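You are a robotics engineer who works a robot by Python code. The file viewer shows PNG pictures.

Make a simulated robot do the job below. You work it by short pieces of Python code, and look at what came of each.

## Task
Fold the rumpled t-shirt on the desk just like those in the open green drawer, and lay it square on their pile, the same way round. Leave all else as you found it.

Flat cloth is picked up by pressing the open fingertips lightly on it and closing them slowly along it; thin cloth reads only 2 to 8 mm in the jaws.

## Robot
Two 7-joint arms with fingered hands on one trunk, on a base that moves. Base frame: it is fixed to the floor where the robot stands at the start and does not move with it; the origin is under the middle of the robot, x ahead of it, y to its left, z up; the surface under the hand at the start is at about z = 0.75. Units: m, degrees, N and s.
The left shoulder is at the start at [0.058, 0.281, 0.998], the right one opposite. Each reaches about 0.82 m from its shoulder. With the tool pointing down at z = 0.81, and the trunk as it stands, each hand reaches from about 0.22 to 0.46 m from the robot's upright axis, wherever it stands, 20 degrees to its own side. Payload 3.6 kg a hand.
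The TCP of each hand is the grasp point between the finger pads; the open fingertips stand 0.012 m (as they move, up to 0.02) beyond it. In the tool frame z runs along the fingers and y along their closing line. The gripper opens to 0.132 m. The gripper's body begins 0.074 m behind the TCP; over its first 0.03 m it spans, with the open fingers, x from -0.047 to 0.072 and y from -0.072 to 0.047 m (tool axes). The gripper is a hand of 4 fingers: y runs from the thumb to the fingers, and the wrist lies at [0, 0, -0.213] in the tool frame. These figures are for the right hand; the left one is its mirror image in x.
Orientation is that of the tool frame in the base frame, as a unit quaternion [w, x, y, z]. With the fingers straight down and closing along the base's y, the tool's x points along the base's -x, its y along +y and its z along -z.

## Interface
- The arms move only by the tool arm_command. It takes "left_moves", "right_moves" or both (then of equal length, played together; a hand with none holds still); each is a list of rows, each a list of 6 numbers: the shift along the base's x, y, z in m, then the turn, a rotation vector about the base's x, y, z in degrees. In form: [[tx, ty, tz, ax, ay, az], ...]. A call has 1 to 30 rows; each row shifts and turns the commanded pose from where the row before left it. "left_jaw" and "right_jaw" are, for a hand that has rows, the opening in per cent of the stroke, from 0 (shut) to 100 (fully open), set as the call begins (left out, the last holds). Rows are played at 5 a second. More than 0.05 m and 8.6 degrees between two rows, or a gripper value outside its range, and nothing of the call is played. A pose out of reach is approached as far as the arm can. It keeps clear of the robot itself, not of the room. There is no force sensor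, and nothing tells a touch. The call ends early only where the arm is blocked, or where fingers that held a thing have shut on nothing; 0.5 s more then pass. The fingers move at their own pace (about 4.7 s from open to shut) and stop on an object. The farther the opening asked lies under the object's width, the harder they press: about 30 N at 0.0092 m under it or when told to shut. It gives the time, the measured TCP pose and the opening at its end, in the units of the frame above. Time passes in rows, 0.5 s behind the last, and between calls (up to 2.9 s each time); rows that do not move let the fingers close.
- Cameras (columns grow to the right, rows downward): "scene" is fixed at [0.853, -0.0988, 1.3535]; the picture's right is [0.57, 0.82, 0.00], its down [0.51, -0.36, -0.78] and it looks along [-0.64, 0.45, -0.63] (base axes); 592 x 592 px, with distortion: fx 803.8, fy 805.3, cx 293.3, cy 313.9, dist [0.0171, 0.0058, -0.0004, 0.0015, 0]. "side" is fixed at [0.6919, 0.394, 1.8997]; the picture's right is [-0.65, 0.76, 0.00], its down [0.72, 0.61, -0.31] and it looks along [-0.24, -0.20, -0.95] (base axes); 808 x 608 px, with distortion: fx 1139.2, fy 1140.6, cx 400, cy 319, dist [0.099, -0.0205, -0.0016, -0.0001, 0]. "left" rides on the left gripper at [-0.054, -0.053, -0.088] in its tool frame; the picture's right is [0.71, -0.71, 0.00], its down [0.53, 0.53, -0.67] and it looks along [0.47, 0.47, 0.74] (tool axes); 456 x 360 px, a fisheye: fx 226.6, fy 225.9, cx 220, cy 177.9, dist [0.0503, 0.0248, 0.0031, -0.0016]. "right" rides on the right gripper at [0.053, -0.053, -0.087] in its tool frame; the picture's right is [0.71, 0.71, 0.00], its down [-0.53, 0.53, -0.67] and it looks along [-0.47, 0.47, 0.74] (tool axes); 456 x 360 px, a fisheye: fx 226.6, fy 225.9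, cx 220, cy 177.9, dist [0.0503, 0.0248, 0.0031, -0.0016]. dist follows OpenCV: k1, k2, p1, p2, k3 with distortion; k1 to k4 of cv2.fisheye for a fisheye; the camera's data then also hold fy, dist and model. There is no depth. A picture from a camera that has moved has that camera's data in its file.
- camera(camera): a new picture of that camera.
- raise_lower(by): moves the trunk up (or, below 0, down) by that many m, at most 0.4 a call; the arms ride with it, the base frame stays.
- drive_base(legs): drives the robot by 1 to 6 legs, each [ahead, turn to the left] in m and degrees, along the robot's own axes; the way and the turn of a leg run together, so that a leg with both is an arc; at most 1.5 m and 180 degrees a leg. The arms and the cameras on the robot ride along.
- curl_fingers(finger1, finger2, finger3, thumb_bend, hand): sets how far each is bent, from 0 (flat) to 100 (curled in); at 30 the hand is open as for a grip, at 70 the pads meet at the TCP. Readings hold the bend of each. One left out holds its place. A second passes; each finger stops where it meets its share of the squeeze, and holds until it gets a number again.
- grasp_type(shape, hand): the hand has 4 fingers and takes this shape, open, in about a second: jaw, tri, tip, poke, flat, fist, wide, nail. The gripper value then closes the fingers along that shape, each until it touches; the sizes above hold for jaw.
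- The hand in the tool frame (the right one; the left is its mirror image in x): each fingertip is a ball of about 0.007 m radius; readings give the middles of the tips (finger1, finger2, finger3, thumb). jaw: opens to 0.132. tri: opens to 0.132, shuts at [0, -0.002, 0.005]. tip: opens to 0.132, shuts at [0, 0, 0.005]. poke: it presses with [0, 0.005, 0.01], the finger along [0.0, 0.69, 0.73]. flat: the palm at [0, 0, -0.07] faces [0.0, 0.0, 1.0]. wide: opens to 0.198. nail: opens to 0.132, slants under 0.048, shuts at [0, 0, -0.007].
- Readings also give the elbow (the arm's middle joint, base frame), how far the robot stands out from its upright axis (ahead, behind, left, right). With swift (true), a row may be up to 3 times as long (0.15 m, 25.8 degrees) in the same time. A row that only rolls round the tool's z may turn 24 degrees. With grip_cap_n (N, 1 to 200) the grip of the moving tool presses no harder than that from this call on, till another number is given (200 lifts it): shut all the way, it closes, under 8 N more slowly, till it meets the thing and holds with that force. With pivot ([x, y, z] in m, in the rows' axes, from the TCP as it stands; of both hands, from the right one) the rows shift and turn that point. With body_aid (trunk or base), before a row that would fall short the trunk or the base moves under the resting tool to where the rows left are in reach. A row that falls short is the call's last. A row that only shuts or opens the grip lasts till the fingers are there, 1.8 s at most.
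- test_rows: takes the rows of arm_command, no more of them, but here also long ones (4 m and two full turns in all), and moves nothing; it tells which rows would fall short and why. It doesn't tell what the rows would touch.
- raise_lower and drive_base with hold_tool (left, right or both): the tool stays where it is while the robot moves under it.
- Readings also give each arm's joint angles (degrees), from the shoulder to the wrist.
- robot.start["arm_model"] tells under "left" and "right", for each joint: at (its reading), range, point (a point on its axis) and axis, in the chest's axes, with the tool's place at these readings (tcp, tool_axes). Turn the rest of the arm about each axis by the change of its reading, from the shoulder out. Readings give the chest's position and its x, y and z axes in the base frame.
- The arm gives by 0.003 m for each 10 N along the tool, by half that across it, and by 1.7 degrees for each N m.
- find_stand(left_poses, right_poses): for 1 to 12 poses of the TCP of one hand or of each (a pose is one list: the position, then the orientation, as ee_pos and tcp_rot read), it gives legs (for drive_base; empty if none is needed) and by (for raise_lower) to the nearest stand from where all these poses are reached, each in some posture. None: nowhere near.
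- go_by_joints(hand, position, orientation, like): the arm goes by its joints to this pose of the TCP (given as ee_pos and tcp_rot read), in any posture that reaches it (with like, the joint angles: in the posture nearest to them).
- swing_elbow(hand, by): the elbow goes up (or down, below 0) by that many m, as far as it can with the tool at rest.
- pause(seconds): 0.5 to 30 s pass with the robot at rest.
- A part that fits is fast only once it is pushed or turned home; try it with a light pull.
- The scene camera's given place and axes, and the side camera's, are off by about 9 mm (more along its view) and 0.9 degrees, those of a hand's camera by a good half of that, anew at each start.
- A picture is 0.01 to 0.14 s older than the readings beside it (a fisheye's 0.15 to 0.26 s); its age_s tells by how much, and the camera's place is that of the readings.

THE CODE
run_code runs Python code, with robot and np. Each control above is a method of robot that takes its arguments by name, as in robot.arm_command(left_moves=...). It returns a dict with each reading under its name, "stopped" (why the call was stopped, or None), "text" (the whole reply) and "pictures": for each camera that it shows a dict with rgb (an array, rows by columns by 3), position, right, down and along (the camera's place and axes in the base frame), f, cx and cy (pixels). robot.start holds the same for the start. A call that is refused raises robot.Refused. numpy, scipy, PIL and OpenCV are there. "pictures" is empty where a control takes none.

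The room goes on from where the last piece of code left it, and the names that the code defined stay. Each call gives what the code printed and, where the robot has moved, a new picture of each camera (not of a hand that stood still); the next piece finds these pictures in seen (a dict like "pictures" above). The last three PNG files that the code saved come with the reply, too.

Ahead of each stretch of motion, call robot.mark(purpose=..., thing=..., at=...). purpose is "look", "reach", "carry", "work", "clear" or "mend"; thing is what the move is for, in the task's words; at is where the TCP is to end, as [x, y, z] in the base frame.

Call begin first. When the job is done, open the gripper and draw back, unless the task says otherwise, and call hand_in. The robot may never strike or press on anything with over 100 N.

Request:
begin()

```text
The code runs in /workdir/runs/start0.
time_s: 0.0
left_ee_pos: [0.291, 0.3875, 0.9744]
left_tcp_rot: [0.001, 0.002, 1.0, -0.002]
left_gripper_width: 0.1319
left_shape: jaw
left_bend: [30.0, 30.0, 30.0, 30.0]
left_fingertips: [[-0.073, -0.0001, 0.0052], [-0.0004, 0.0722, 0.0045], [0.0731, -0.0004, 0.005], [-0.0001, -0.073, 0.0057]]
left_joint angles: [39.7, 123.0, -8.9, 127.3, -50.0, 90.7, -52.7]
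left_elbow: [0.048, 0.5459, 1.166]
right_ee_pos: [0.3538, 0.0342, 1.0116]
right_tcp_rot: [0.0, -0.001, 1.0, 0.001]
right_gripper_width: 0.1319
right_shape: jaw
right_bend: [30.0, 30.0, 30.0, 30.0]
right_fingertips: [[0.072, 0.0005, 0.0045], [-0.0002, 0.072, 0.0052], [-0.072, 0.0, 0.0058], [0.0, -0.0724, 0.0054]]
right_joint angles: [123.3, 27.9, -67.7, 89.3, 118.2, -97.8, 2.2]
right_elbow: [0.3378, -0.25, 1.173]
trunk travel left (down, up): [-0.273, 0.403]
robot x, y, heading: [-0.0023, -0.0009, -0.0]
stands out: [0.43, 0.25, 0.63, 0.34]
chest position: [0.0254, 0.0001, 0.9956]
chest axes: [[0.993, 0.0, -0.1178], [0.0, 1.0, -0.0001], [0.1178, 0.0001, 0.993]]
at 0 s; pictures: scene, right, left, side
```

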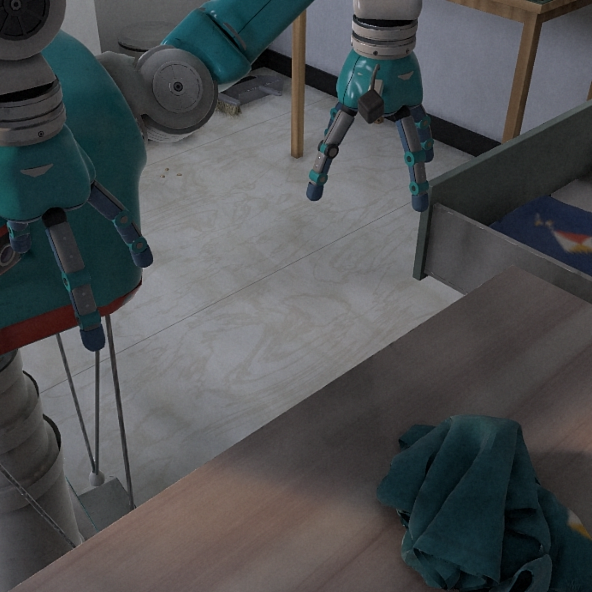

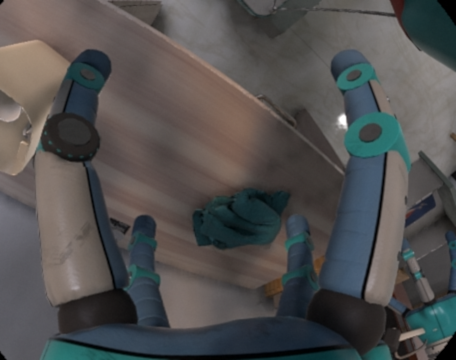

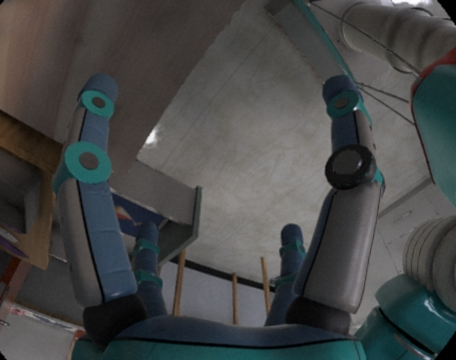

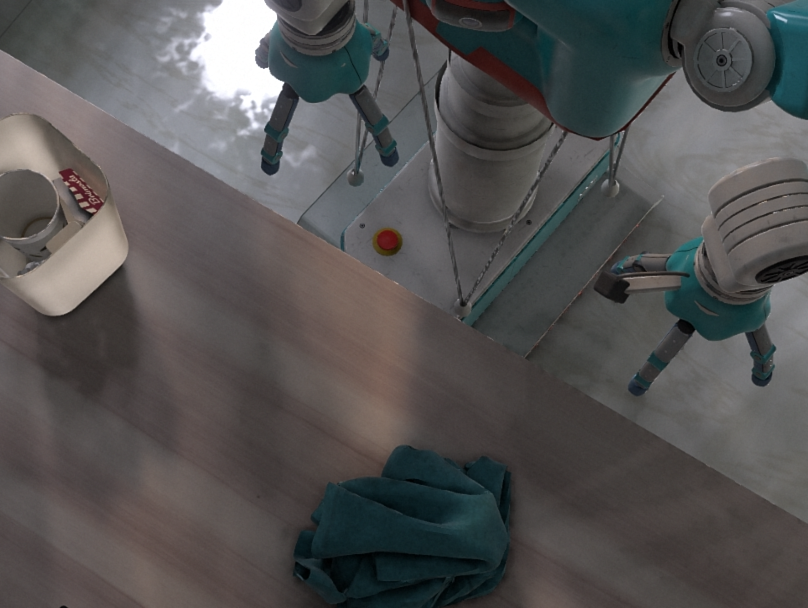

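```python
import numpy as np, cv2, json
from PIL import Image
print(robot.start.keys())
for k,v in robot.start['pictures'].items():
    print(k,{a:(b if a!='rgb' else b.shape) for a,b in v.items()})
print(robot.start['arm_model'])
print([m for m in dir(robot) if not m.startswith('_')])
def save(im,name,s=1,box=None,gain=1.0):
    a=im['rgb'] if isinstance(im,dict) else im
    if box is not None: a=a[box[1]:box[3],box[0]:box[2]]
    a=cv2.resize(a,None,fx=s,fy=s,interpolation=cv2.INTER_CUBIC)
    if gain!=1.0: a=(255*(a/255.)**(1/gain)).astype(np.uint8)
    Image.fromarray(a).save(name)
P=robot.start['pictures']
save(P['scene'],'a.png',2,gain=1.5)
save(P['left'],'b.png',2.5,gain=1.5)
save(P['right'],'c.png',2.5,gain=1.5)
```

```text
dict_keys(['stopped', 'text', 'time_s', 'left_ee_pos', 'left_tcp_rot', 'left_gripper_width', 'left_shape', 'left_bend', 'left_fingertips', 'left_joint angles', 'left_elbow', 'right_ee_pos', 'right_tcp_rot', 'right_gripper_width', 'right_shape', 'right_bend', 'right_fingertips', 'right_joint angles', 'right_elbow', 'trunk travel left (down, up)', 'robot x, y, heading', 'stands out', 'chest position', 'chest axes', 'pictures', 'arm_model'])
scene {'position': array([ 0.853 , -0.0988,  1.3535]), 'right': array([0.574 , 0.8188, 0.    ]), 'down': array([ 0.5128, -0.3595, -0.7796]), 'along': array([-0.6384,  0.4475, -0.6262]), 'f': 803.8, 'cx': 293.3, 'cy': 313.9, 'fy': 805.3, 'dist': array([ 0.0171,  0.0058, -0.0004,  0.0015,  0.    ]), 'model': 'radial', 'age_s': 0.032, 'rgb': (592, 592, 3)}
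right {'position': array([ 0.3009, -0.0195,  1.0987]), 'right': array([-0.7078,  0.7064,  0.0012]), 'down': array([0.5253, 0.5251, 0.6696]), 'along': array([ 0.4725,  0.4745, -0.7428]), 'f': 226.6, 'cx': 220.0, 'cy': 177.9, 'fy': 225.9, 'dist': array([ 0.0503,  0.0248,  0.0031, -0.0016]), 'model': 'fisheye', 'age_s': 0.2, 'rgb': (360, 456, 3)}
left {'position': array([0.3446, 0.3357, 1.0622]), 'right': array([-0.7098, -0.7044,  0.002 ]), 'down': array([-0.5245,  0.5303,  0.6661]), 'along': array([-0.4703,  0.4716, -0.746 ]), 'f': 226.6, 'cx': 220.0, 'cy': 177.9, 'fy': 225.9, 'dist': array([ 0.0503,  0.0248,  0.0031, -0.0016]), 'model': 'fisheye', 'age_s': 0.212, 'rgb': (360, 456, 3)}
side {'position': array([0.6919, 0.394 , 1.8997]), 'right': array([-0.6465,  0.7629,  0.    ]), 'down': array([ 0.7244,  0.6139, -0.3138]), 'along': array([-0.2394, -0.2028, -0.9495]), 'f': 1139.2, 'cx': 400.0, 'cy': 319.0, 'fy': 1140.6, 'dist': array([ 0.099 , -0.0205, -0.0016, -0.0001,  0.    ]), 'model': 'radial', 'age_s': 0.021, 'rgb': (608, 808, 3)}
{'left': {'at': [39.71, 122.95, -8.93, 127.29, -49.96, 90.73, -52.69], 'range': [[-66.0, 170.0], [-23.0, 147.0], [-147.0, 147.0], [2.0, 144.0], [-164.0, 164.0], [-115.0, 115.0], [-172.0, 172.0]], 'point': [[0.0191, 0.2145, 0.0014], [0.0319, 0.2812, 0.0059], [0.0156, 0.3615, 0.0512], [0.0026, 0.5455, 0.1717], [0.086, 0.5073, 0.2019], [0.2399, 0.388, 0.2234], [0.2465, 0.3878, 0.1688]], 'axis': [[0.0002, -0.9553, -0.2956], [0.7688, -0.1889, 0.611], [0.174, -0.8576, -0.484], [0.4886, 0.5019, -0.7137], [-0.7856, 0.6089, -0.1096], [0.6049, 0.7932, 0.0705], [-0.1198, 0.0032, 0.9928]], 'slides': [False, False, False, False, False, False, False], 'tcp': [0.2654, 0.3873, 0.012], 'tool_axes': [[-0.9928, 0.0037, -0.1198], [0.004, 1.0, -0.0027], [0.1198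, -0.0032, -0.9928]]}, 'right': {'at': [123.35, 27.93, -67.66, 89.28, 118.19, -97.79, 2.18], 'range': [[-66.0, 170.0], [-23.0, 147.0], [-147.0, 147.0], [2.0, 144.0], [-164.0, 164.0], [-115.0, 115.0], [-172.0, 172.0]], 'point': [[0.0191, -0.2146, 0.0014], [0.0359, -0.2735, 0.0312], [0.1126, -0.2752, 0.0847], [0.2899, -0.2503, 0.2132], [0.3088, -0.16, 0.242], [0.2981, 0.0338, 0.268], [0.3046, 0.0339, 0.2134]], 'axis': [[-0.0002, -0.9554, 0.2955], [0.5503, -0.2468, -0.7977], [0.8203, -0.0184, 0.5716], [-0.5682, -0.14, 0.8109], [-0.0548, 0.9897, 0.1325], [0.9921, 0.039, 0.1194], [0.1193, 0.0026, -0.9929]], 'slides': [False, False, False, False, False, False, False], 'tcp': [0.3235, 0.0343, 0.0566], 'tool_axes': [[-0.9929, -0.001, -0.1194], [-0.0013, 1.0, 0.0024], [0.1193, 0.0026, -0.9929]]}}
['Refused', 'start']
at 0 s; pictures: a.png, b.png, c.png
```

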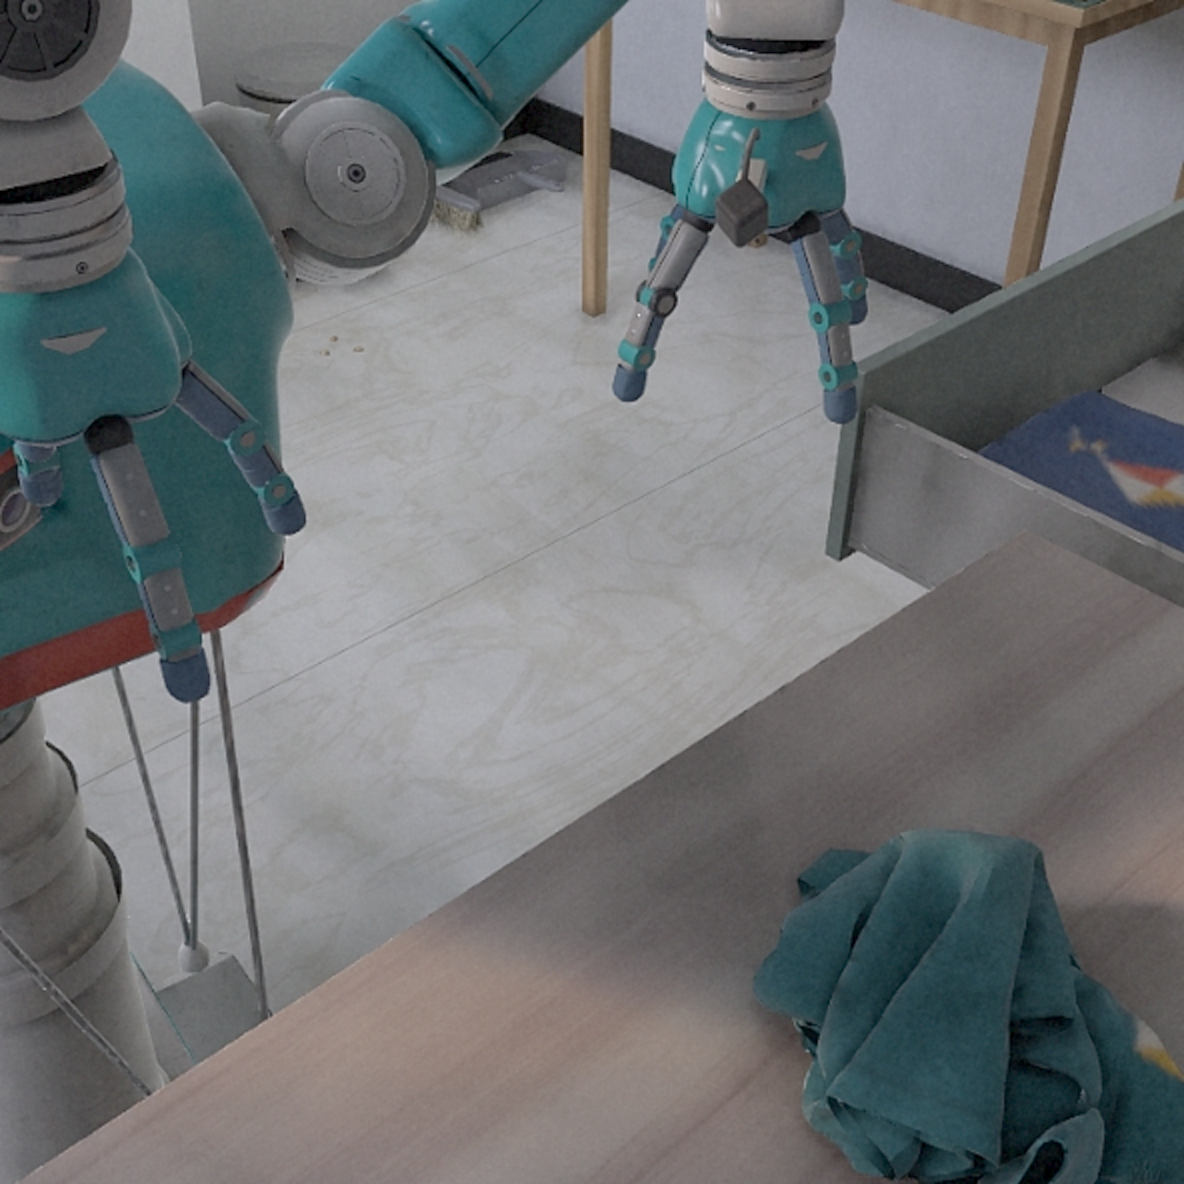

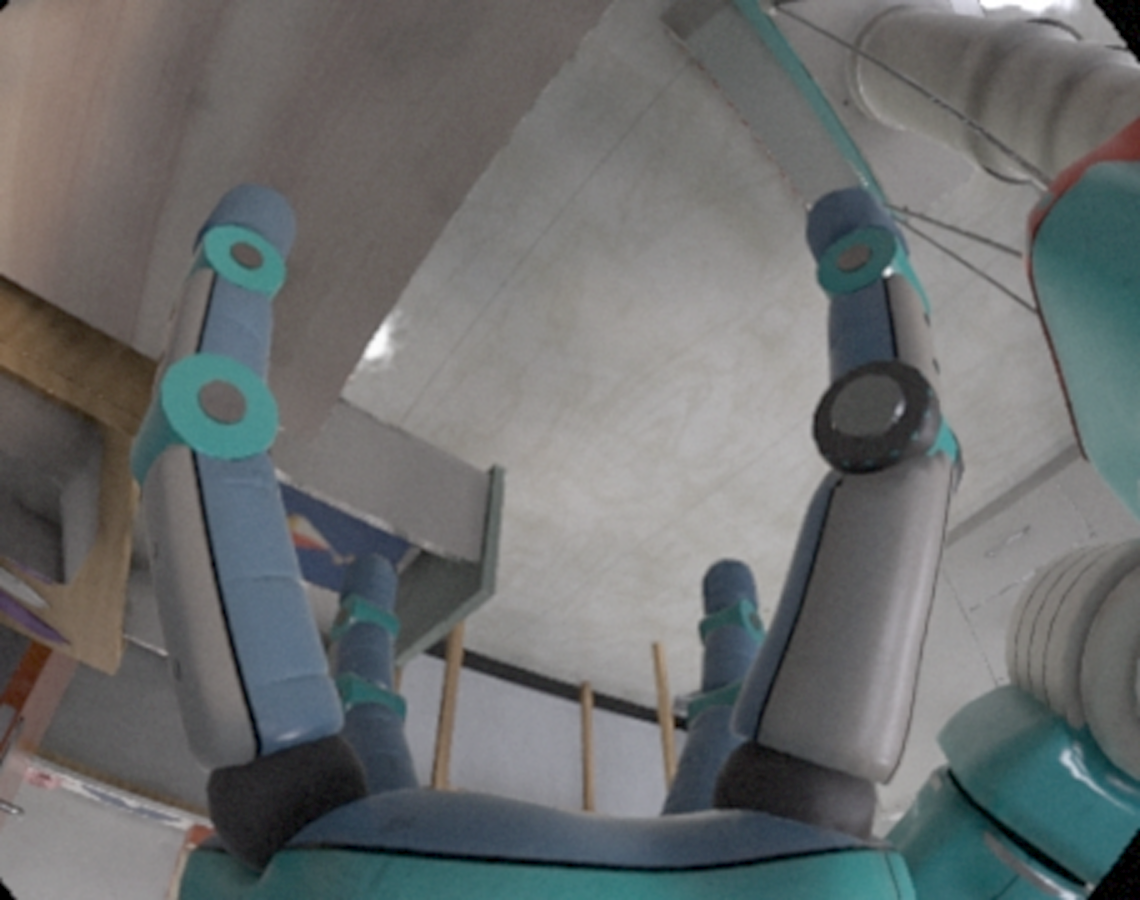

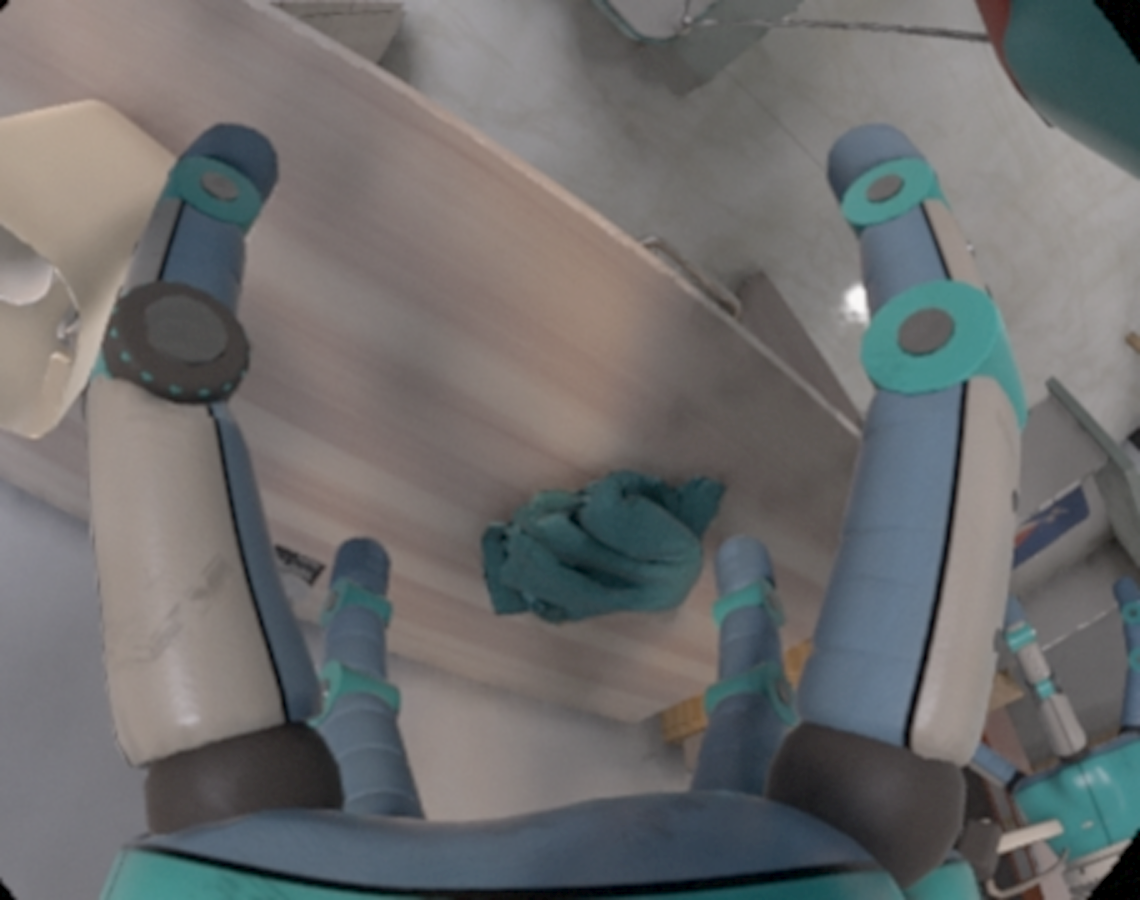

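```python
from scipy.spatial.transform import Rotation as R
def camK(c):
    return np.array([[c['f'],0,c['cx']],[0,c.get('fy',c['f']),c['cy']],[0,0,1.]])
def camR(c):
    return np.array([c['right'],c['down'],c['along']])
def proj(c,P):
    P=np.atleast_2d(np.array(P,float))
    q=(P-c['position'])@camR(c).T
    K=camK(c);d=np.array(c['dist'],float)
    if c['model']=='fisheye':
        r=np.hypot(q[:,0],q[:,1]);th=np.arctan2(r,q[:,2])
        td=th*(1+d[0]*th**2+d[1]*th**4+d[2]*th**6+d[3]*th**8)
        s=td/np.maximum(r,1e-9)
        u=np.stack([K[0,0]*q[:,0]*s+K[0,2],K[1,1]*q[:,1]*s+K[1,2]],1)
        u[th>1.5]=-1e4
        return u
    x=q[:,0]/q[:,2];y=q[:,1]/q[:,2];r2=x*x+y*y
    k=1+d[0]*r2+d[1]*r2**2+d[4]*r2**3
    xd=x*k+2*d[2]*x*y+d[3]*(r2+2*x*x);yd=y*k+d[2]*(r2+2*y*y)+2*d[3]*x*y
    u=np.stack([K[0,0]*xd+K[0,2],K[1,1]*yd+K[1,2]],1)
    u[(q[:,2]<=0)|(r2>1.0)]=-1e4
    return u
def ray(c,uv):
    uv=np.array(uv,float).reshape(-1,1,2)
    K=camK(c);d=np.array(c['dist'],float)
    if c['model']=='fisheye':
        p=(uv[:,0]-[K[0,2],K[1,2]])/[K[0,0],K[1,1]]
        td=np.linalg.norm(p,axis=1);th=td.copy()
        for i in range(30):
            f=th*(1+d[0]*th**2+d[1]*th**4+d[2]*th**6+d[3]*th**8)-td
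            th-=f/(1+3*d[0]*th**2+5*d[1]*th**4+7*d[2]*th**6+9*d[3]*th**8)
        v=np.c_[p/np.maximum(td,1e-9)[:,None]*np.sin(th)[:,None],np.cos(th)]
    else:
        p=cv2.undistortPoints(uv,K,d)[:,0]
        v=np.c_[p,np.ones(len(p))]
    v=v@camR(c)
    return v/np.linalg.norm(v,axis=1)[:,None]
def onz(c,uv,z=0.75):
    v=ray(c,uv);t=(z-c['position'][2])/v[:,2]
    return c['position']+v*t[:,None]
def tri(*pairs):
    A=np.zeros((3,3));b=np.zeros(3);L=[]
    for c,uv in pairs:
        v=ray(c,uv)[0];M=np.eye(3)-np.outer(v,v);A+=M;b+=M@c['position'];L.append((M,c['position']))
    p=np.linalg.solve(A,b)
    return p,[float(np.linalg.norm(M@(p-o))) for M,o in L]
def ortho(c,z=0.75,xr=(0.2,1.1),yr=(-0.5,0.9),res=0.001,grid=0.1,gain=1.4):
    # picture: up=+x, left=+y
    xs=np.arange(xr[1],xr[0],-res);ys=np.arange(yr[1],yr[0],-res)
    X,Y=np.meshgrid(xs,ys,indexing='ij')
    u=proj(c,np.c_[X.ravel(),Y.ravel(),np.full(X.size,z)]).astype(np.float32)
    im=cv2.remap(c['rgb'],u[:,0].reshape(X.shape),u[:,1].reshape(X.shape),cv2.INTER_CUBIC)
    im=(255*(im/255.)**(1/gain)).astype(np.uint8)
    if grid:
        ov=im.copy()
        for x in np.arange(np.ceil(xr[0]/grid)*grid,xr[1],grid):
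            r=int(round((xr[1]-x)/res));cv2.line(ov,(0,r),(im.shape[1],r),(255,255,0),1);cv2.putText(im,'%.2f'%x,(2,r-2),0,0.45,(255,255,0),1);cv2.putText(ov,'%.2f'%x,(2,r-2),0,0.45,(255,255,0),1)
        for y in np.arange(np.ceil(yr[0]/grid)*grid,yr[1],grid):
            r=int(round((yr[1]-y)/res));cv2.line(ov,(r,0),(r,im.shape[0]),(255,255,0),1);cv2.putText(im,'%.2f'%y,(r+2,12),0,0.45,(255,255,0),1);cv2.putText(ov,'%.2f'%y,(r+2,12),0,0.45,(255,255,0),1)
        im=cv2.addWeighted(im,0.7,ov,0.3,0)
    return im
def sv(im,n): Image.fromarray(im).save(n)
sv(ortho(P['side'],res=0.0012),'a.png');sv(ortho(P['scene'],res=0.0012),'b.png');sv(ortho(P['right'],xr=(0.1,1.3),yr=(-0.8,0.9),res=0.0015),'c.png')
```

```text
at 0 s; pictures: a.png, b.png, c.png
```

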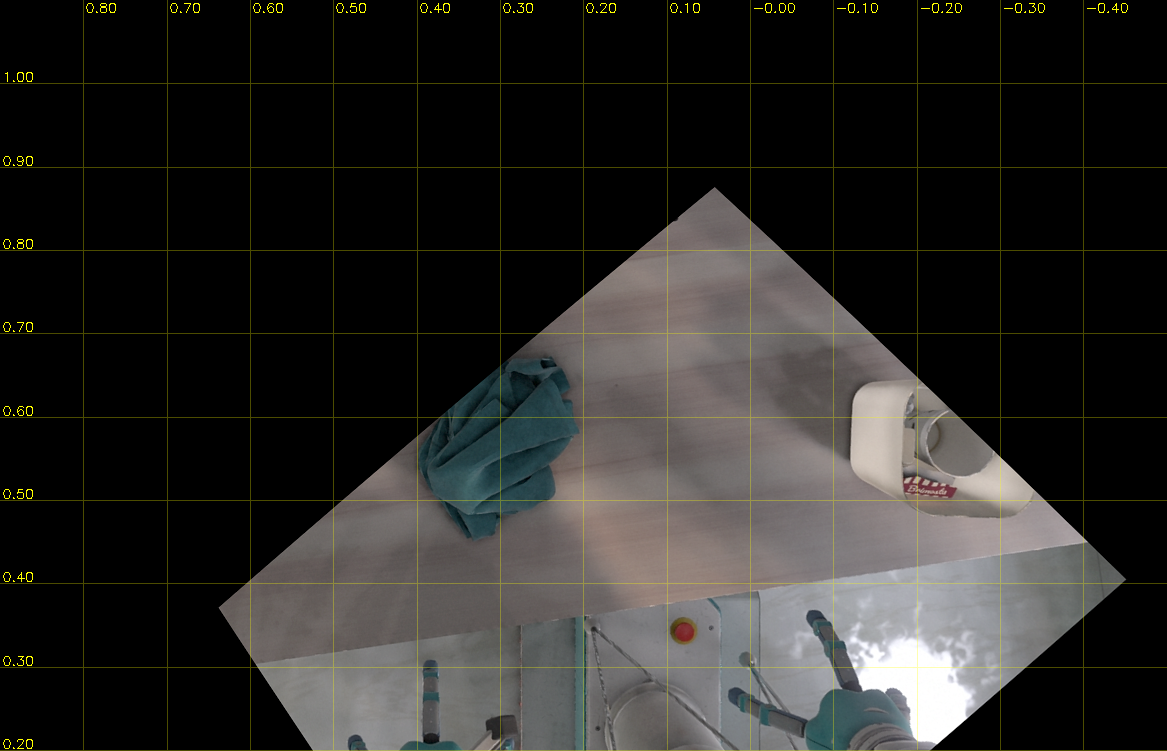

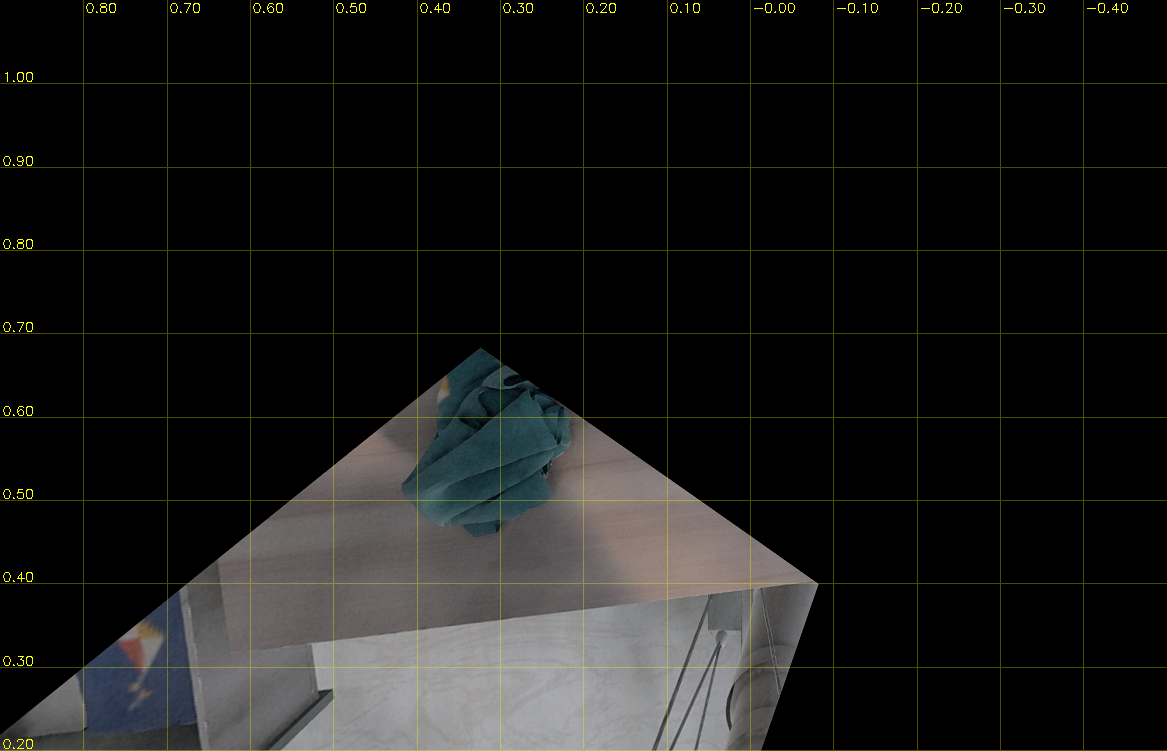

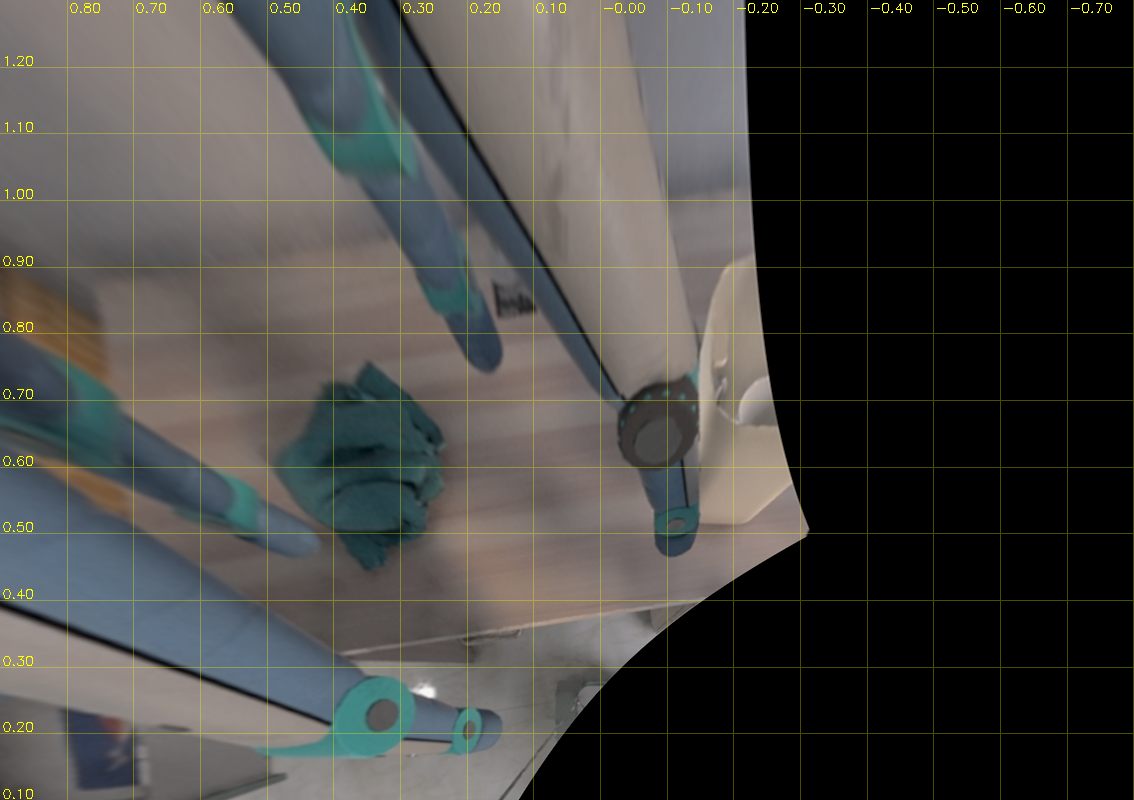

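```python
print('panel bottom',tri((P['scene'],(419,279)),(P['left'],(200,187))))
print('panel top',tri((P['scene'],(431,186)),(P['left'],(196,238))))
print('desk corner',tri((P['scene'],(514,266)),(P['left'],(137,160))))
print('kite',tri((P['scene'],(575,238)),(P['left'],(122,214))))
print('side top at panel',tri((P['scene'],(436,204)),(P['left'],(192,224))))
save(P['scene'],'a.png',5,box=(400,90,592,320),gain=1.6)
save(P['left'],'b.png',5,box=(0,100,230,360),gain=1.6)
save(P['side'],'c.png',4,box=(270,420,540,608),gain=1.8)
```

```text
panel bottom (array([-0.02631007,  0.81366338,  0.44073155]), [0.001773777035552561, 0.0017737770355525035])
panel top (array([-0.09205583,  0.89013574,  0.59596916]), [0.010951309093699822, 0.010951309093699626])
desk corner (array([0.27644857, 0.66735445, 0.69781121]), [0.012195417978010836, 0.012195417978010648])
kite (array([0.17412507, 0.97806762, 0.58984093]), [0.010317093311381502, 0.010317093311381552])
side top at panel (array([-0.02359392,  0.83359717,  0.60388328]), [0.0050269077447405225, 0.005026907744740449])
at 0 s; pictures: a.png, b.png, c.png
```

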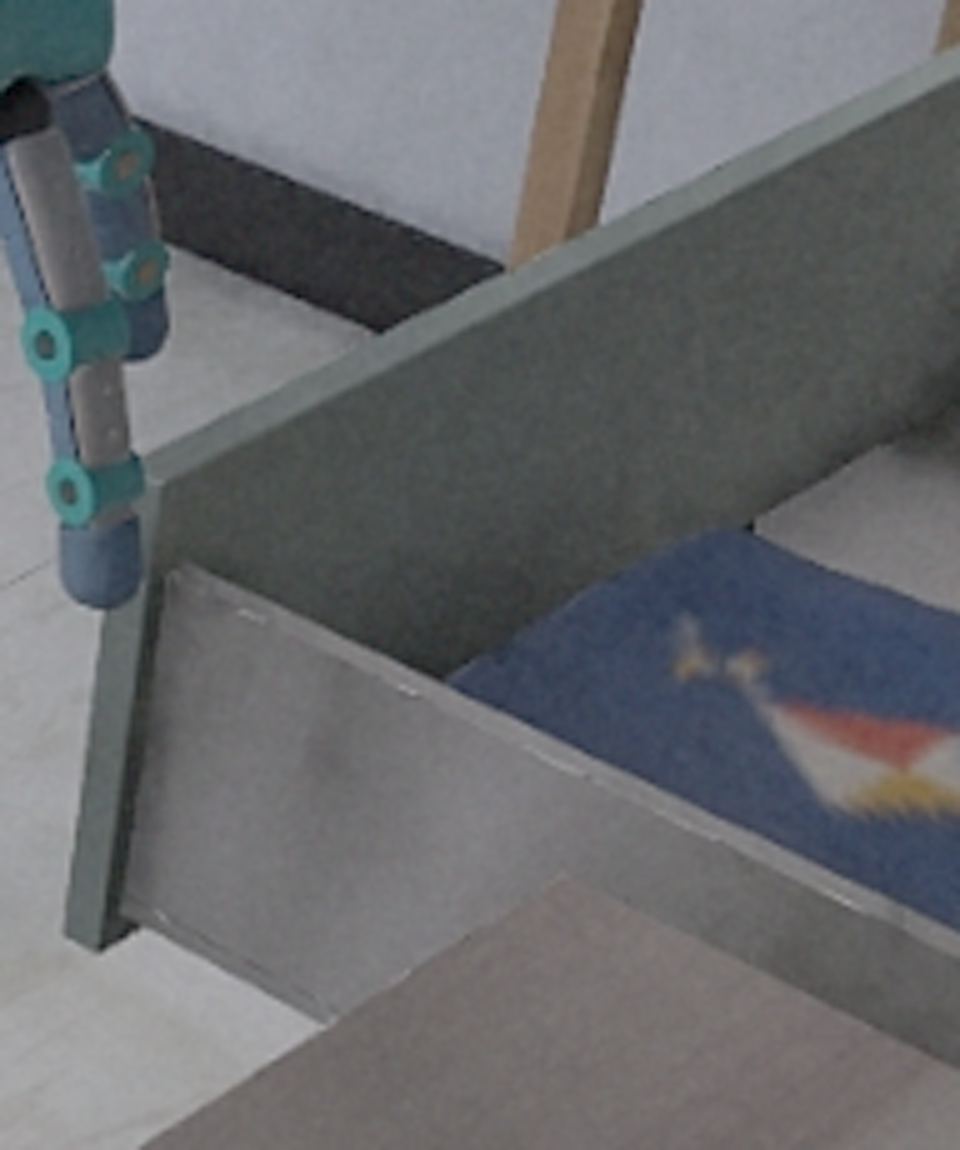

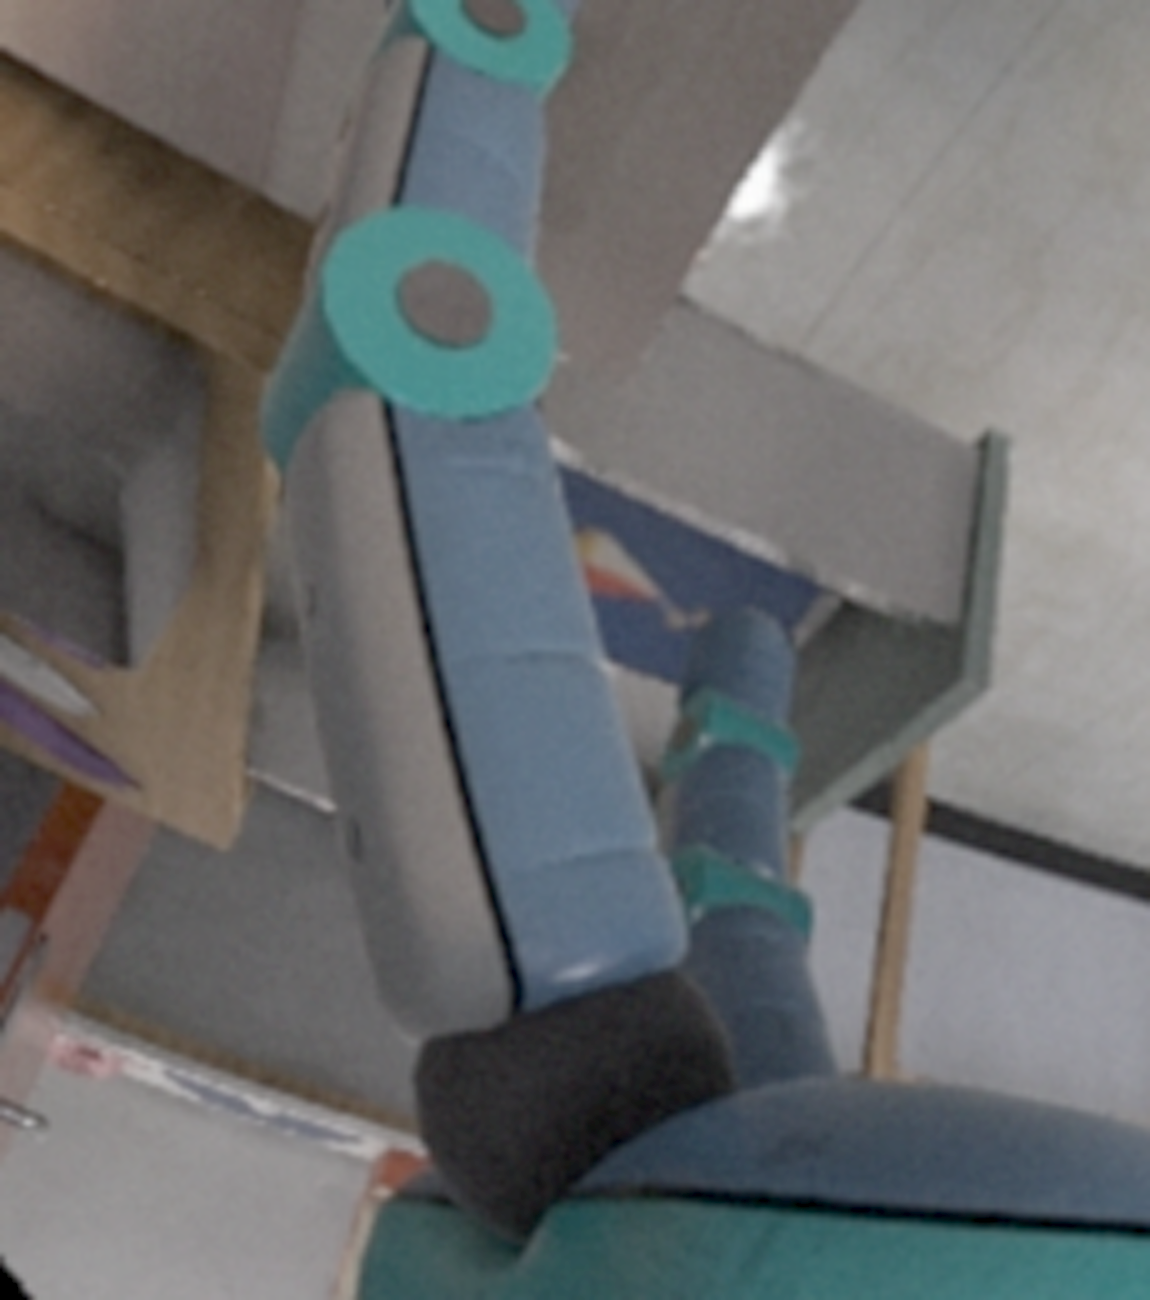

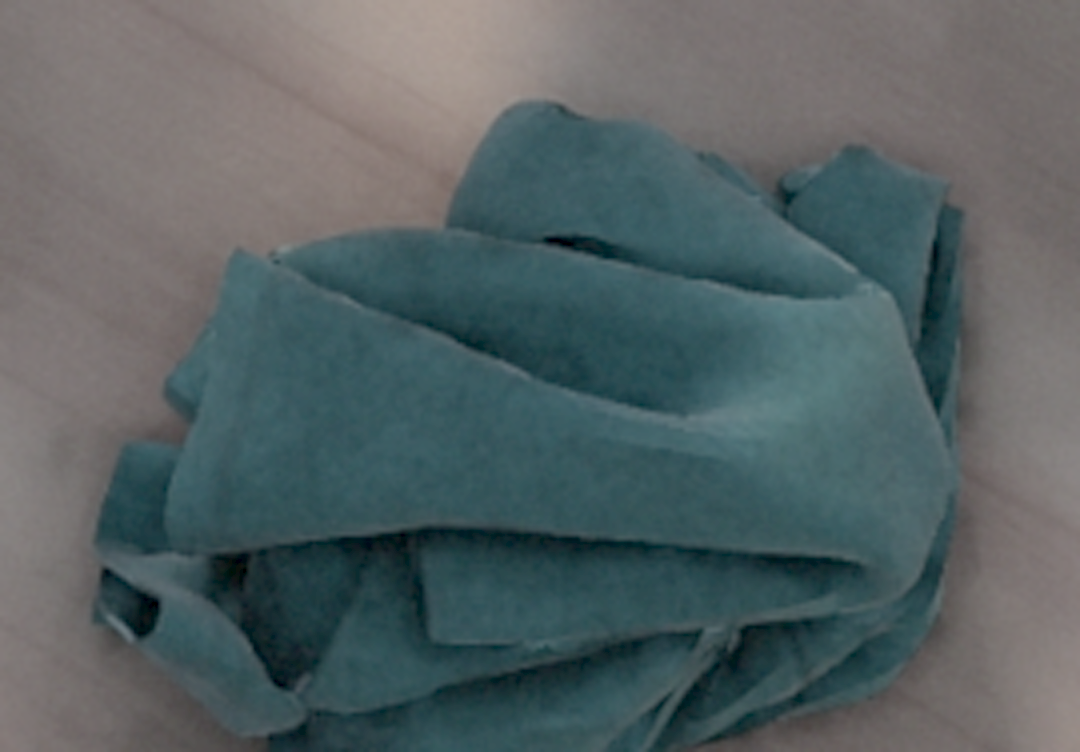

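```python
S=dict(robot.start)
AM=robot.start['arm_model']
def fk(hand,q,chest_p=None,chest_ax=None,full=False):
    m=AM[hand];Rm=np.eye(3);t=np.zeros(3);pts=[];axs=[]
    for i in range(7):
        a=np.array(m['axis'][i]);a=a/np.linalg.norm(a);p=np.array(m['point'][i])
        pts.append(Rm@p+t);axs.append(Rm@a)
        r=R.from_rotvec(a*np.radians(q[i]-m['at'][i])).as_matrix()
        t=t+Rm@(p-r@p);Rm=Rm@r
    tcp=Rm@np.array(m['tcp'])+t;T=Rm@np.array(m['tool_axes']).T
    if chest_p is None: chest_p=S['chest position'];chest_ax=S['chest axes']
    C=np.array(chest_ax).T;cp=np.array(chest_p)
    if full: return C@tcp+cp,C@T,np.array(pts)@C.T+cp,np.array(axs)@C.T
    return C@tcp+cp,C@T
for h in ['left','right']:
    p,T,pts,axs=fk(h,S[h+'_joint angles'],full=True);print(p,S[h+'_ee_pos']);print(pts.round(3))
c=P['left']
for uv in [(53,176),(47,269),(0,147),(0,110),(62,145)]:
    v=ray(c,uv)[0];print(uv,v.round(3),[ (c['position']+v*(z-c['position'][2])/v[2]).round(3) for z in (0.7,0.75,0.8,0.85)])
c=P['right']
for uv in [(266,286),(270,297),(316,260),(254,288),(156,262),(0,192)]:
    v=ray(c,uv)[0];print(uv,v.round(3),[ (c['position']+v*(z-c['position'][2])/v[2]).round(3) for z in (0.7,0.75,0.8,0.85)])
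print(robot.test_rows(left_moves=[[-0.05,0.4,-0.05,0,0,0]])['text'])
print(robot.test_rows(left_moves=[[0.25,0,-0.2,0,0,0]])['text'])
```

```text
[0.29047823 0.38750538 0.97636782] [0.291, 0.3875, 0.9744]
[[0.045 0.215 0.995]
 [0.058 0.281 0.998]
 [0.047 0.362 1.045]
 [0.048 0.545 1.166]
 [0.134 0.507 1.186]
 [0.29  0.388 1.189]
 [0.29  0.388 1.134]]
[0.35322976 0.03429396 1.01307795] [0.3538, 0.0342, 1.0116]
[[ 0.045 -0.214  0.995]
 [ 0.065 -0.273  1.022]
 [ 0.147 -0.275  1.066]
 [ 0.339 -0.25   1.173]
 [ 0.361 -0.16   1.199]
 [ 0.353  0.034  1.226]
 [ 0.353  0.034  1.171]]
(53, 176) [ 0.113  0.814 -0.57 ] [array([0.417, 0.853, 0.7  ]), array([0.407, 0.781, 0.75 ]), array([0.397, 0.71 , 0.8  ]), array([0.387, 0.639, 0.85 ])]
(47, 269) [-0.038  0.96  -0.279] [array([0.295, 1.582, 0.7  ]), array([0.302, 1.41 , 0.75 ]), array([0.309, 1.238, 0.8  ]), array([0.316, 1.066, 0.85 ])]
(0, 147) [ 0.335  0.782 -0.526] [array([0.576, 0.874, 0.7  ]), array([0.544, 0.8  , 0.75 ]), array([0.512, 0.726, 0.8  ]), array([0.48 , 0.651, 0.85 ])]
(0, 110) [ 0.406  0.694 -0.595] [array([0.592, 0.758, 0.7  ]), array([0.558, 0.7  , 0.75 ]), array([0.524, 0.642, 0.8  ]), array([0.49 , 0.583, 0.85 ])]
(62, 145) [ 0.149  0.734 -0.663] [array([0.426, 0.737, 0.7  ]), array([0.415, 0.681, 0.75 ]), array([0.404, 0.626, 0.8  ]), array([0.392, 0.571, 0.85 ])]
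(266, 286) [ 0.513  0.786 -0.345] [array([0.894, 0.888, 0.7  ]), array([0.82 , 0.774, 0.75 ]), array([0.745, 0.66 , 0.8  ]), array([0.671, 0.547, 0.85 ])]
(270, 297) [ 0.512  0.805 -0.3  ] [array([0.982, 1.05 , 0.7  ]), array([0.897, 0.916, 0.75 ]), array([0.811, 0.782, 0.8  ]), array([0.726, 0.648, 0.85 ])]
(316, 260) [ 0.301  0.863 -0.406] [array([0.597, 0.828, 0.7  ]), array([0.56 , 0.722, 0.75 ]), array([0.523, 0.615, 0.8  ]), array([0.486, 0.509, 0.85 ])]
(254, 288) [ 0.556  0.758 -0.342] [array([0.948, 0.863, 0.7  ]), array([0.867, 0.752, 0.75 ]), array([0.786, 0.642, 0.8  ]), array([0.704, 0.531, 0.85 ])]
(156, 262) [ 0.8    0.421 -0.428] [array([1.047, 0.373, 0.7  ]), array([0.953, 0.324, 0.75 ]), array([0.86 , 0.275, 0.8  ]), array([0.766, 0.225, 0.85 ])]
(0, 192) [ 0.875 -0.244 -0.419] [array([ 1.134, -0.252,  0.7  ]), array([ 1.03 , -0.223,  0.75 ]), array([ 0.925, -0.194,  0.8  ]), array([ 0.821, -0.165,  0.85 ])]
every row is in reach
left fingertips at the last pose, as now bent (base frame): [[0.313, 0.787, 0.921], [0.241, 0.86, 0.92], [0.167, 0.788, 0.921], [0.24, 0.714, 0.921]]
every row is in reach
left fingertips at the last pose, as now bent (base frame): [[0.613, 0.387, 0.771], [0.541, 0.46, 0.77], [0.467, 0.388, 0.771], [0.54, 0.314, 0.771]]
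at 0 s; pictures: scene, side
```

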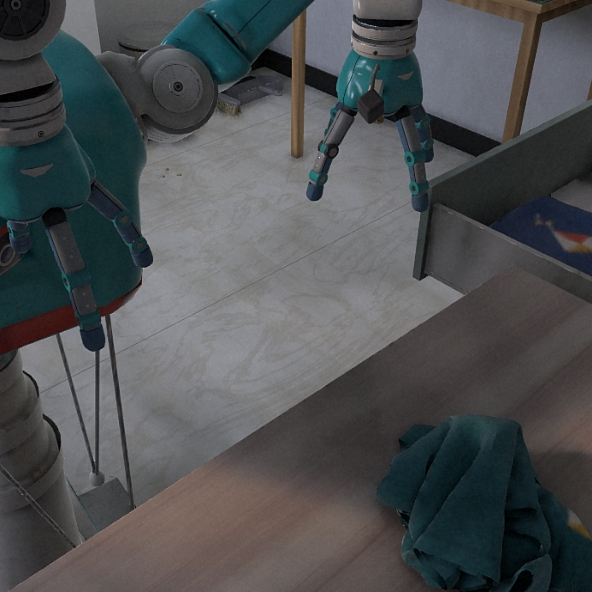

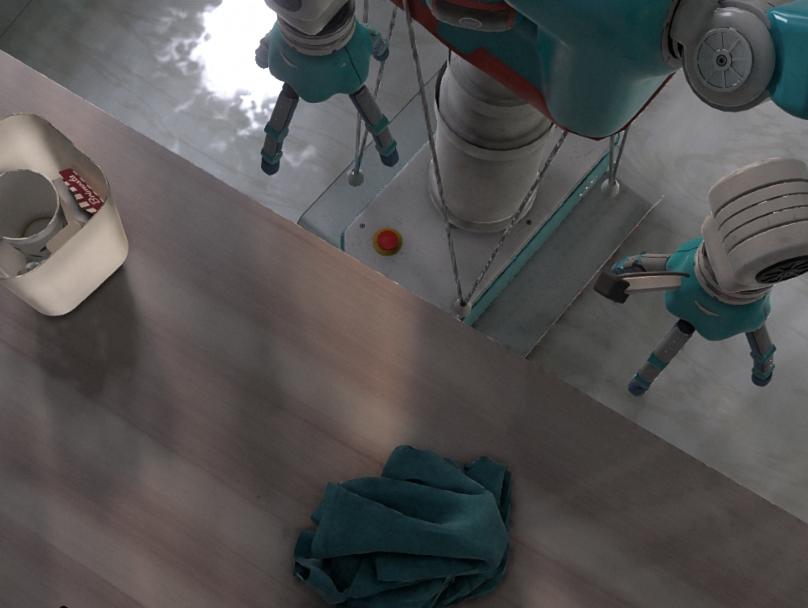

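```python
def q2R(q): return R.from_quat([q[1],q[2],q[3],q[0]])
def R2q(r): q=r.as_quat(); return [float(q[3]),float(q[0]),float(q[1]),float(q[2])]
DOWN=R.from_matrix(np.diag([-1.,1,-1]))
def rz(a): return R.from_euler('z',a,degrees=True)
def rx(a): return R.from_euler('x',a,degrees=True)
def ry(a): return R.from_euler('y',a,degrees=True)
LOG=[];PICS=[]
def upd(r,quiet=False):
    for k,v in r.items():
        if k not in('pictures','text'): S[k]=v
    if r.get('pictures'): PICS.append(r['pictures'])
    LOG.append({k:v for k,v in r.items() if k!='pictures'})
    if not quiet:
        print('t',S['time_s'],'stopped:',r['stopped'])
        for h in('left','right'):
            print(' ',h,S[h+'_ee_pos'],S[h+'_tcp_rot'],'w',S[h+'_gripper_width'],'q',S[h+'_joint angles'])
    return r
def pose(h): return np.array(S[h+'_ee_pos'],float),q2R(S[h+'_tcp_rot'])
def seg_n(p0,r0,p1,r1,dl,da):
    return max(1,int(np.ceil(max(np.linalg.norm(np.array(p1)-p0)/dl,np.degrees((r1*r0.inv()).magnitude())/da)-1e-6)))
def plan(L=None,Rr=None,dl=0.04,da=8.0):
    # L,Rr: lists of (pos,rot) waypoints, equal length when both
    ws={h:w for h,w in(('left',L),('right',Rr)) if w is not None}
    cur={h:pose(h) for h in ws};rows={h:[] for h in ws}
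    m=len(next(iter(ws.values())))
    for i in range(m):
        tg={h:(np.array(ws[h][i][0],float) if ws[h][i][0] is not None else cur[h][0], ws[h][i][1] if ws[h][i][1] is not None else cur[h][1]) for h in ws}
        d_=min([w[i][2] for w in ws.values() if len(w[i])>2]+[1]) if any(len(w[i])>2 for w in ws.values()) else dl
        n=max(seg_n(*cur[h],*tg[h],d_,da) for h in ws)
        for h in ws:
            dp=(tg[h][0]-cur[h][0])/n;dr=np.degrees((tg[h][1]*cur[h][1].inv()).as_rotvec())/n
            rows[h]+=[[float(x) for x in list(dp)+list(dr)]]*n;cur[h]=tg[h]
    return {h+'_moves':rows[h] for h in ws}
def test(L=None,Rr=None,**k):
    rows=plan(L,Rr,dl=1.0,da=170) 
    t=robot.test_rows(**rows)['text'];print(t);return t
def go(L=None,Rr=None,dl=0.04,da=8.0,quiet=False,**k):
    rows=plan(L,Rr,dl,da);n=len(next(iter(rows.values())))
    for i in range(0,n,30):
        r=robot.arm_command(**{a:b[i:i+30] for a,b in rows.items()},**k)
        upd(r,quiet=quiet or (i+30<n and not r['stopped']))
        if r['stopped']: print('STOP',r['text']);break
    return r
w1=([0.22,0.66,0.88],rx(20)*rz(80)*DOWN)
w2=([0.17,0.91,0.83],rx(36)*rz(135)*DOWN)
t=test([w1,w2])
if t.startswith('every'):
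    robot.mark(purpose='look',thing='pile of folded t-shirts in the green drawer',at=w2[0])
    r=go([w1]);A1=r['pictures']['left'];save(A1,'a.png',2.5,gain=1.4)
```

```text
every row is in reach
left fingertips at the last pose, as now bent (base frame): [[0.118, 0.955, 0.858], [0.118, 0.871, 0.797], [0.221, 0.871, 0.797], [0.221, 0.955, 0.858]]
t 2.7 stopped: None
  left [0.2189, 0.6604, 0.8798] [0.111, -0.634, 0.753, 0.135] w 0.1319 q [53.0, 142.5, -71.9, 119.2, -80.6, 62.5, -11.6]
  right [0.3538, 0.0339, 1.012] [0.0, -0.001, 1.0, 0.001] w 0.1319 q [123.4, 28.0, -67.6, 89.2, 118.3, -97.9, 2.1]
Traceback (most recent call last):
  File "code5", line 50, in <module>
    r=go([w1]);A1=r['pictures']['left'];save(A1,'a.png',2.5,gain=1.4)
                  ~~~~~~~~~~~~~^^^^^^^^
KeyError: 'left'
at 3 s; pictures: scene, left, side
```

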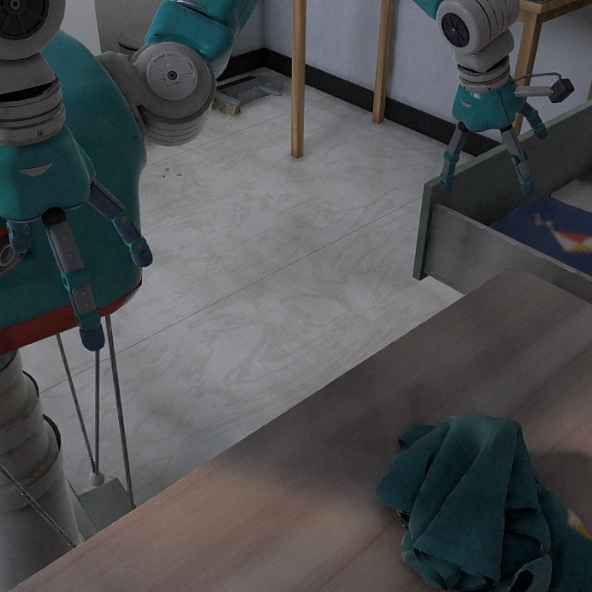

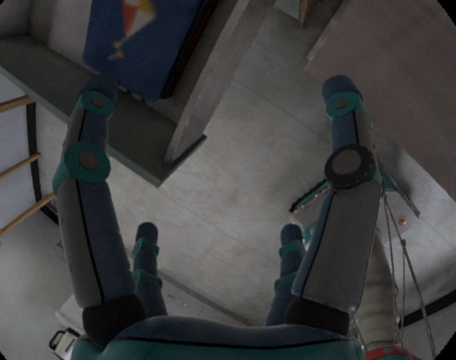

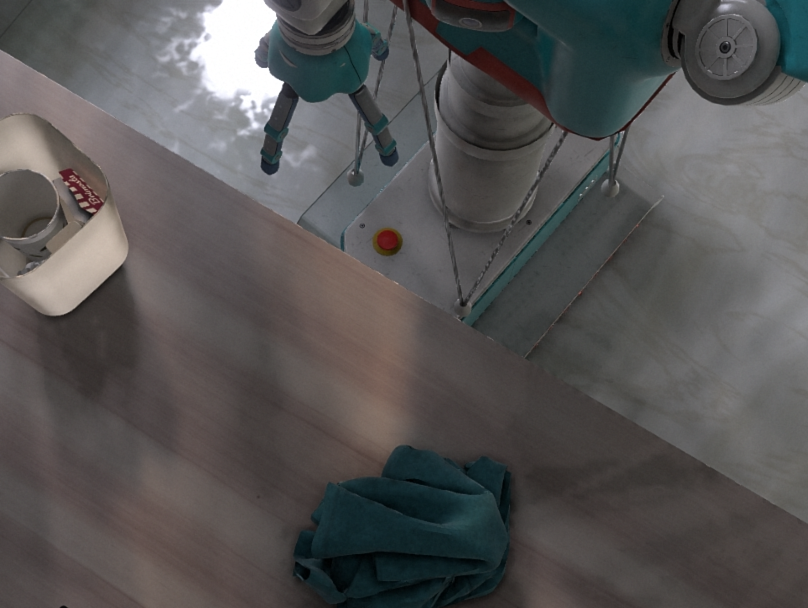

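```python
A1=seen['left'];A1s=seen['scene']
save(A1,'a.png',5,box=(40,0,280,200),gain=2)
r=go([w2])
A2=robot.camera(camera='left')['pictures']['left']
save(A2,'b.png',3,gain=1.6)
```

```text
t 5.7 stopped: None
  left [0.1695, 0.9098, 0.8314] [-0.287, 0.878, -0.364, -0.118] w 0.1319 q [52.5, 123.5, -97.9, 73.8, -80.5, 36.1, 17.9]
  right [0.3537, 0.0345, 1.0116] [0.0, -0.001, 1.0, 0.001] w 0.1319 q [123.3, 27.9, -67.7, 89.2, 118.2, -97.8, 2.2]
at 6 s; pictures: scene, left, side, a.png, b.png
```

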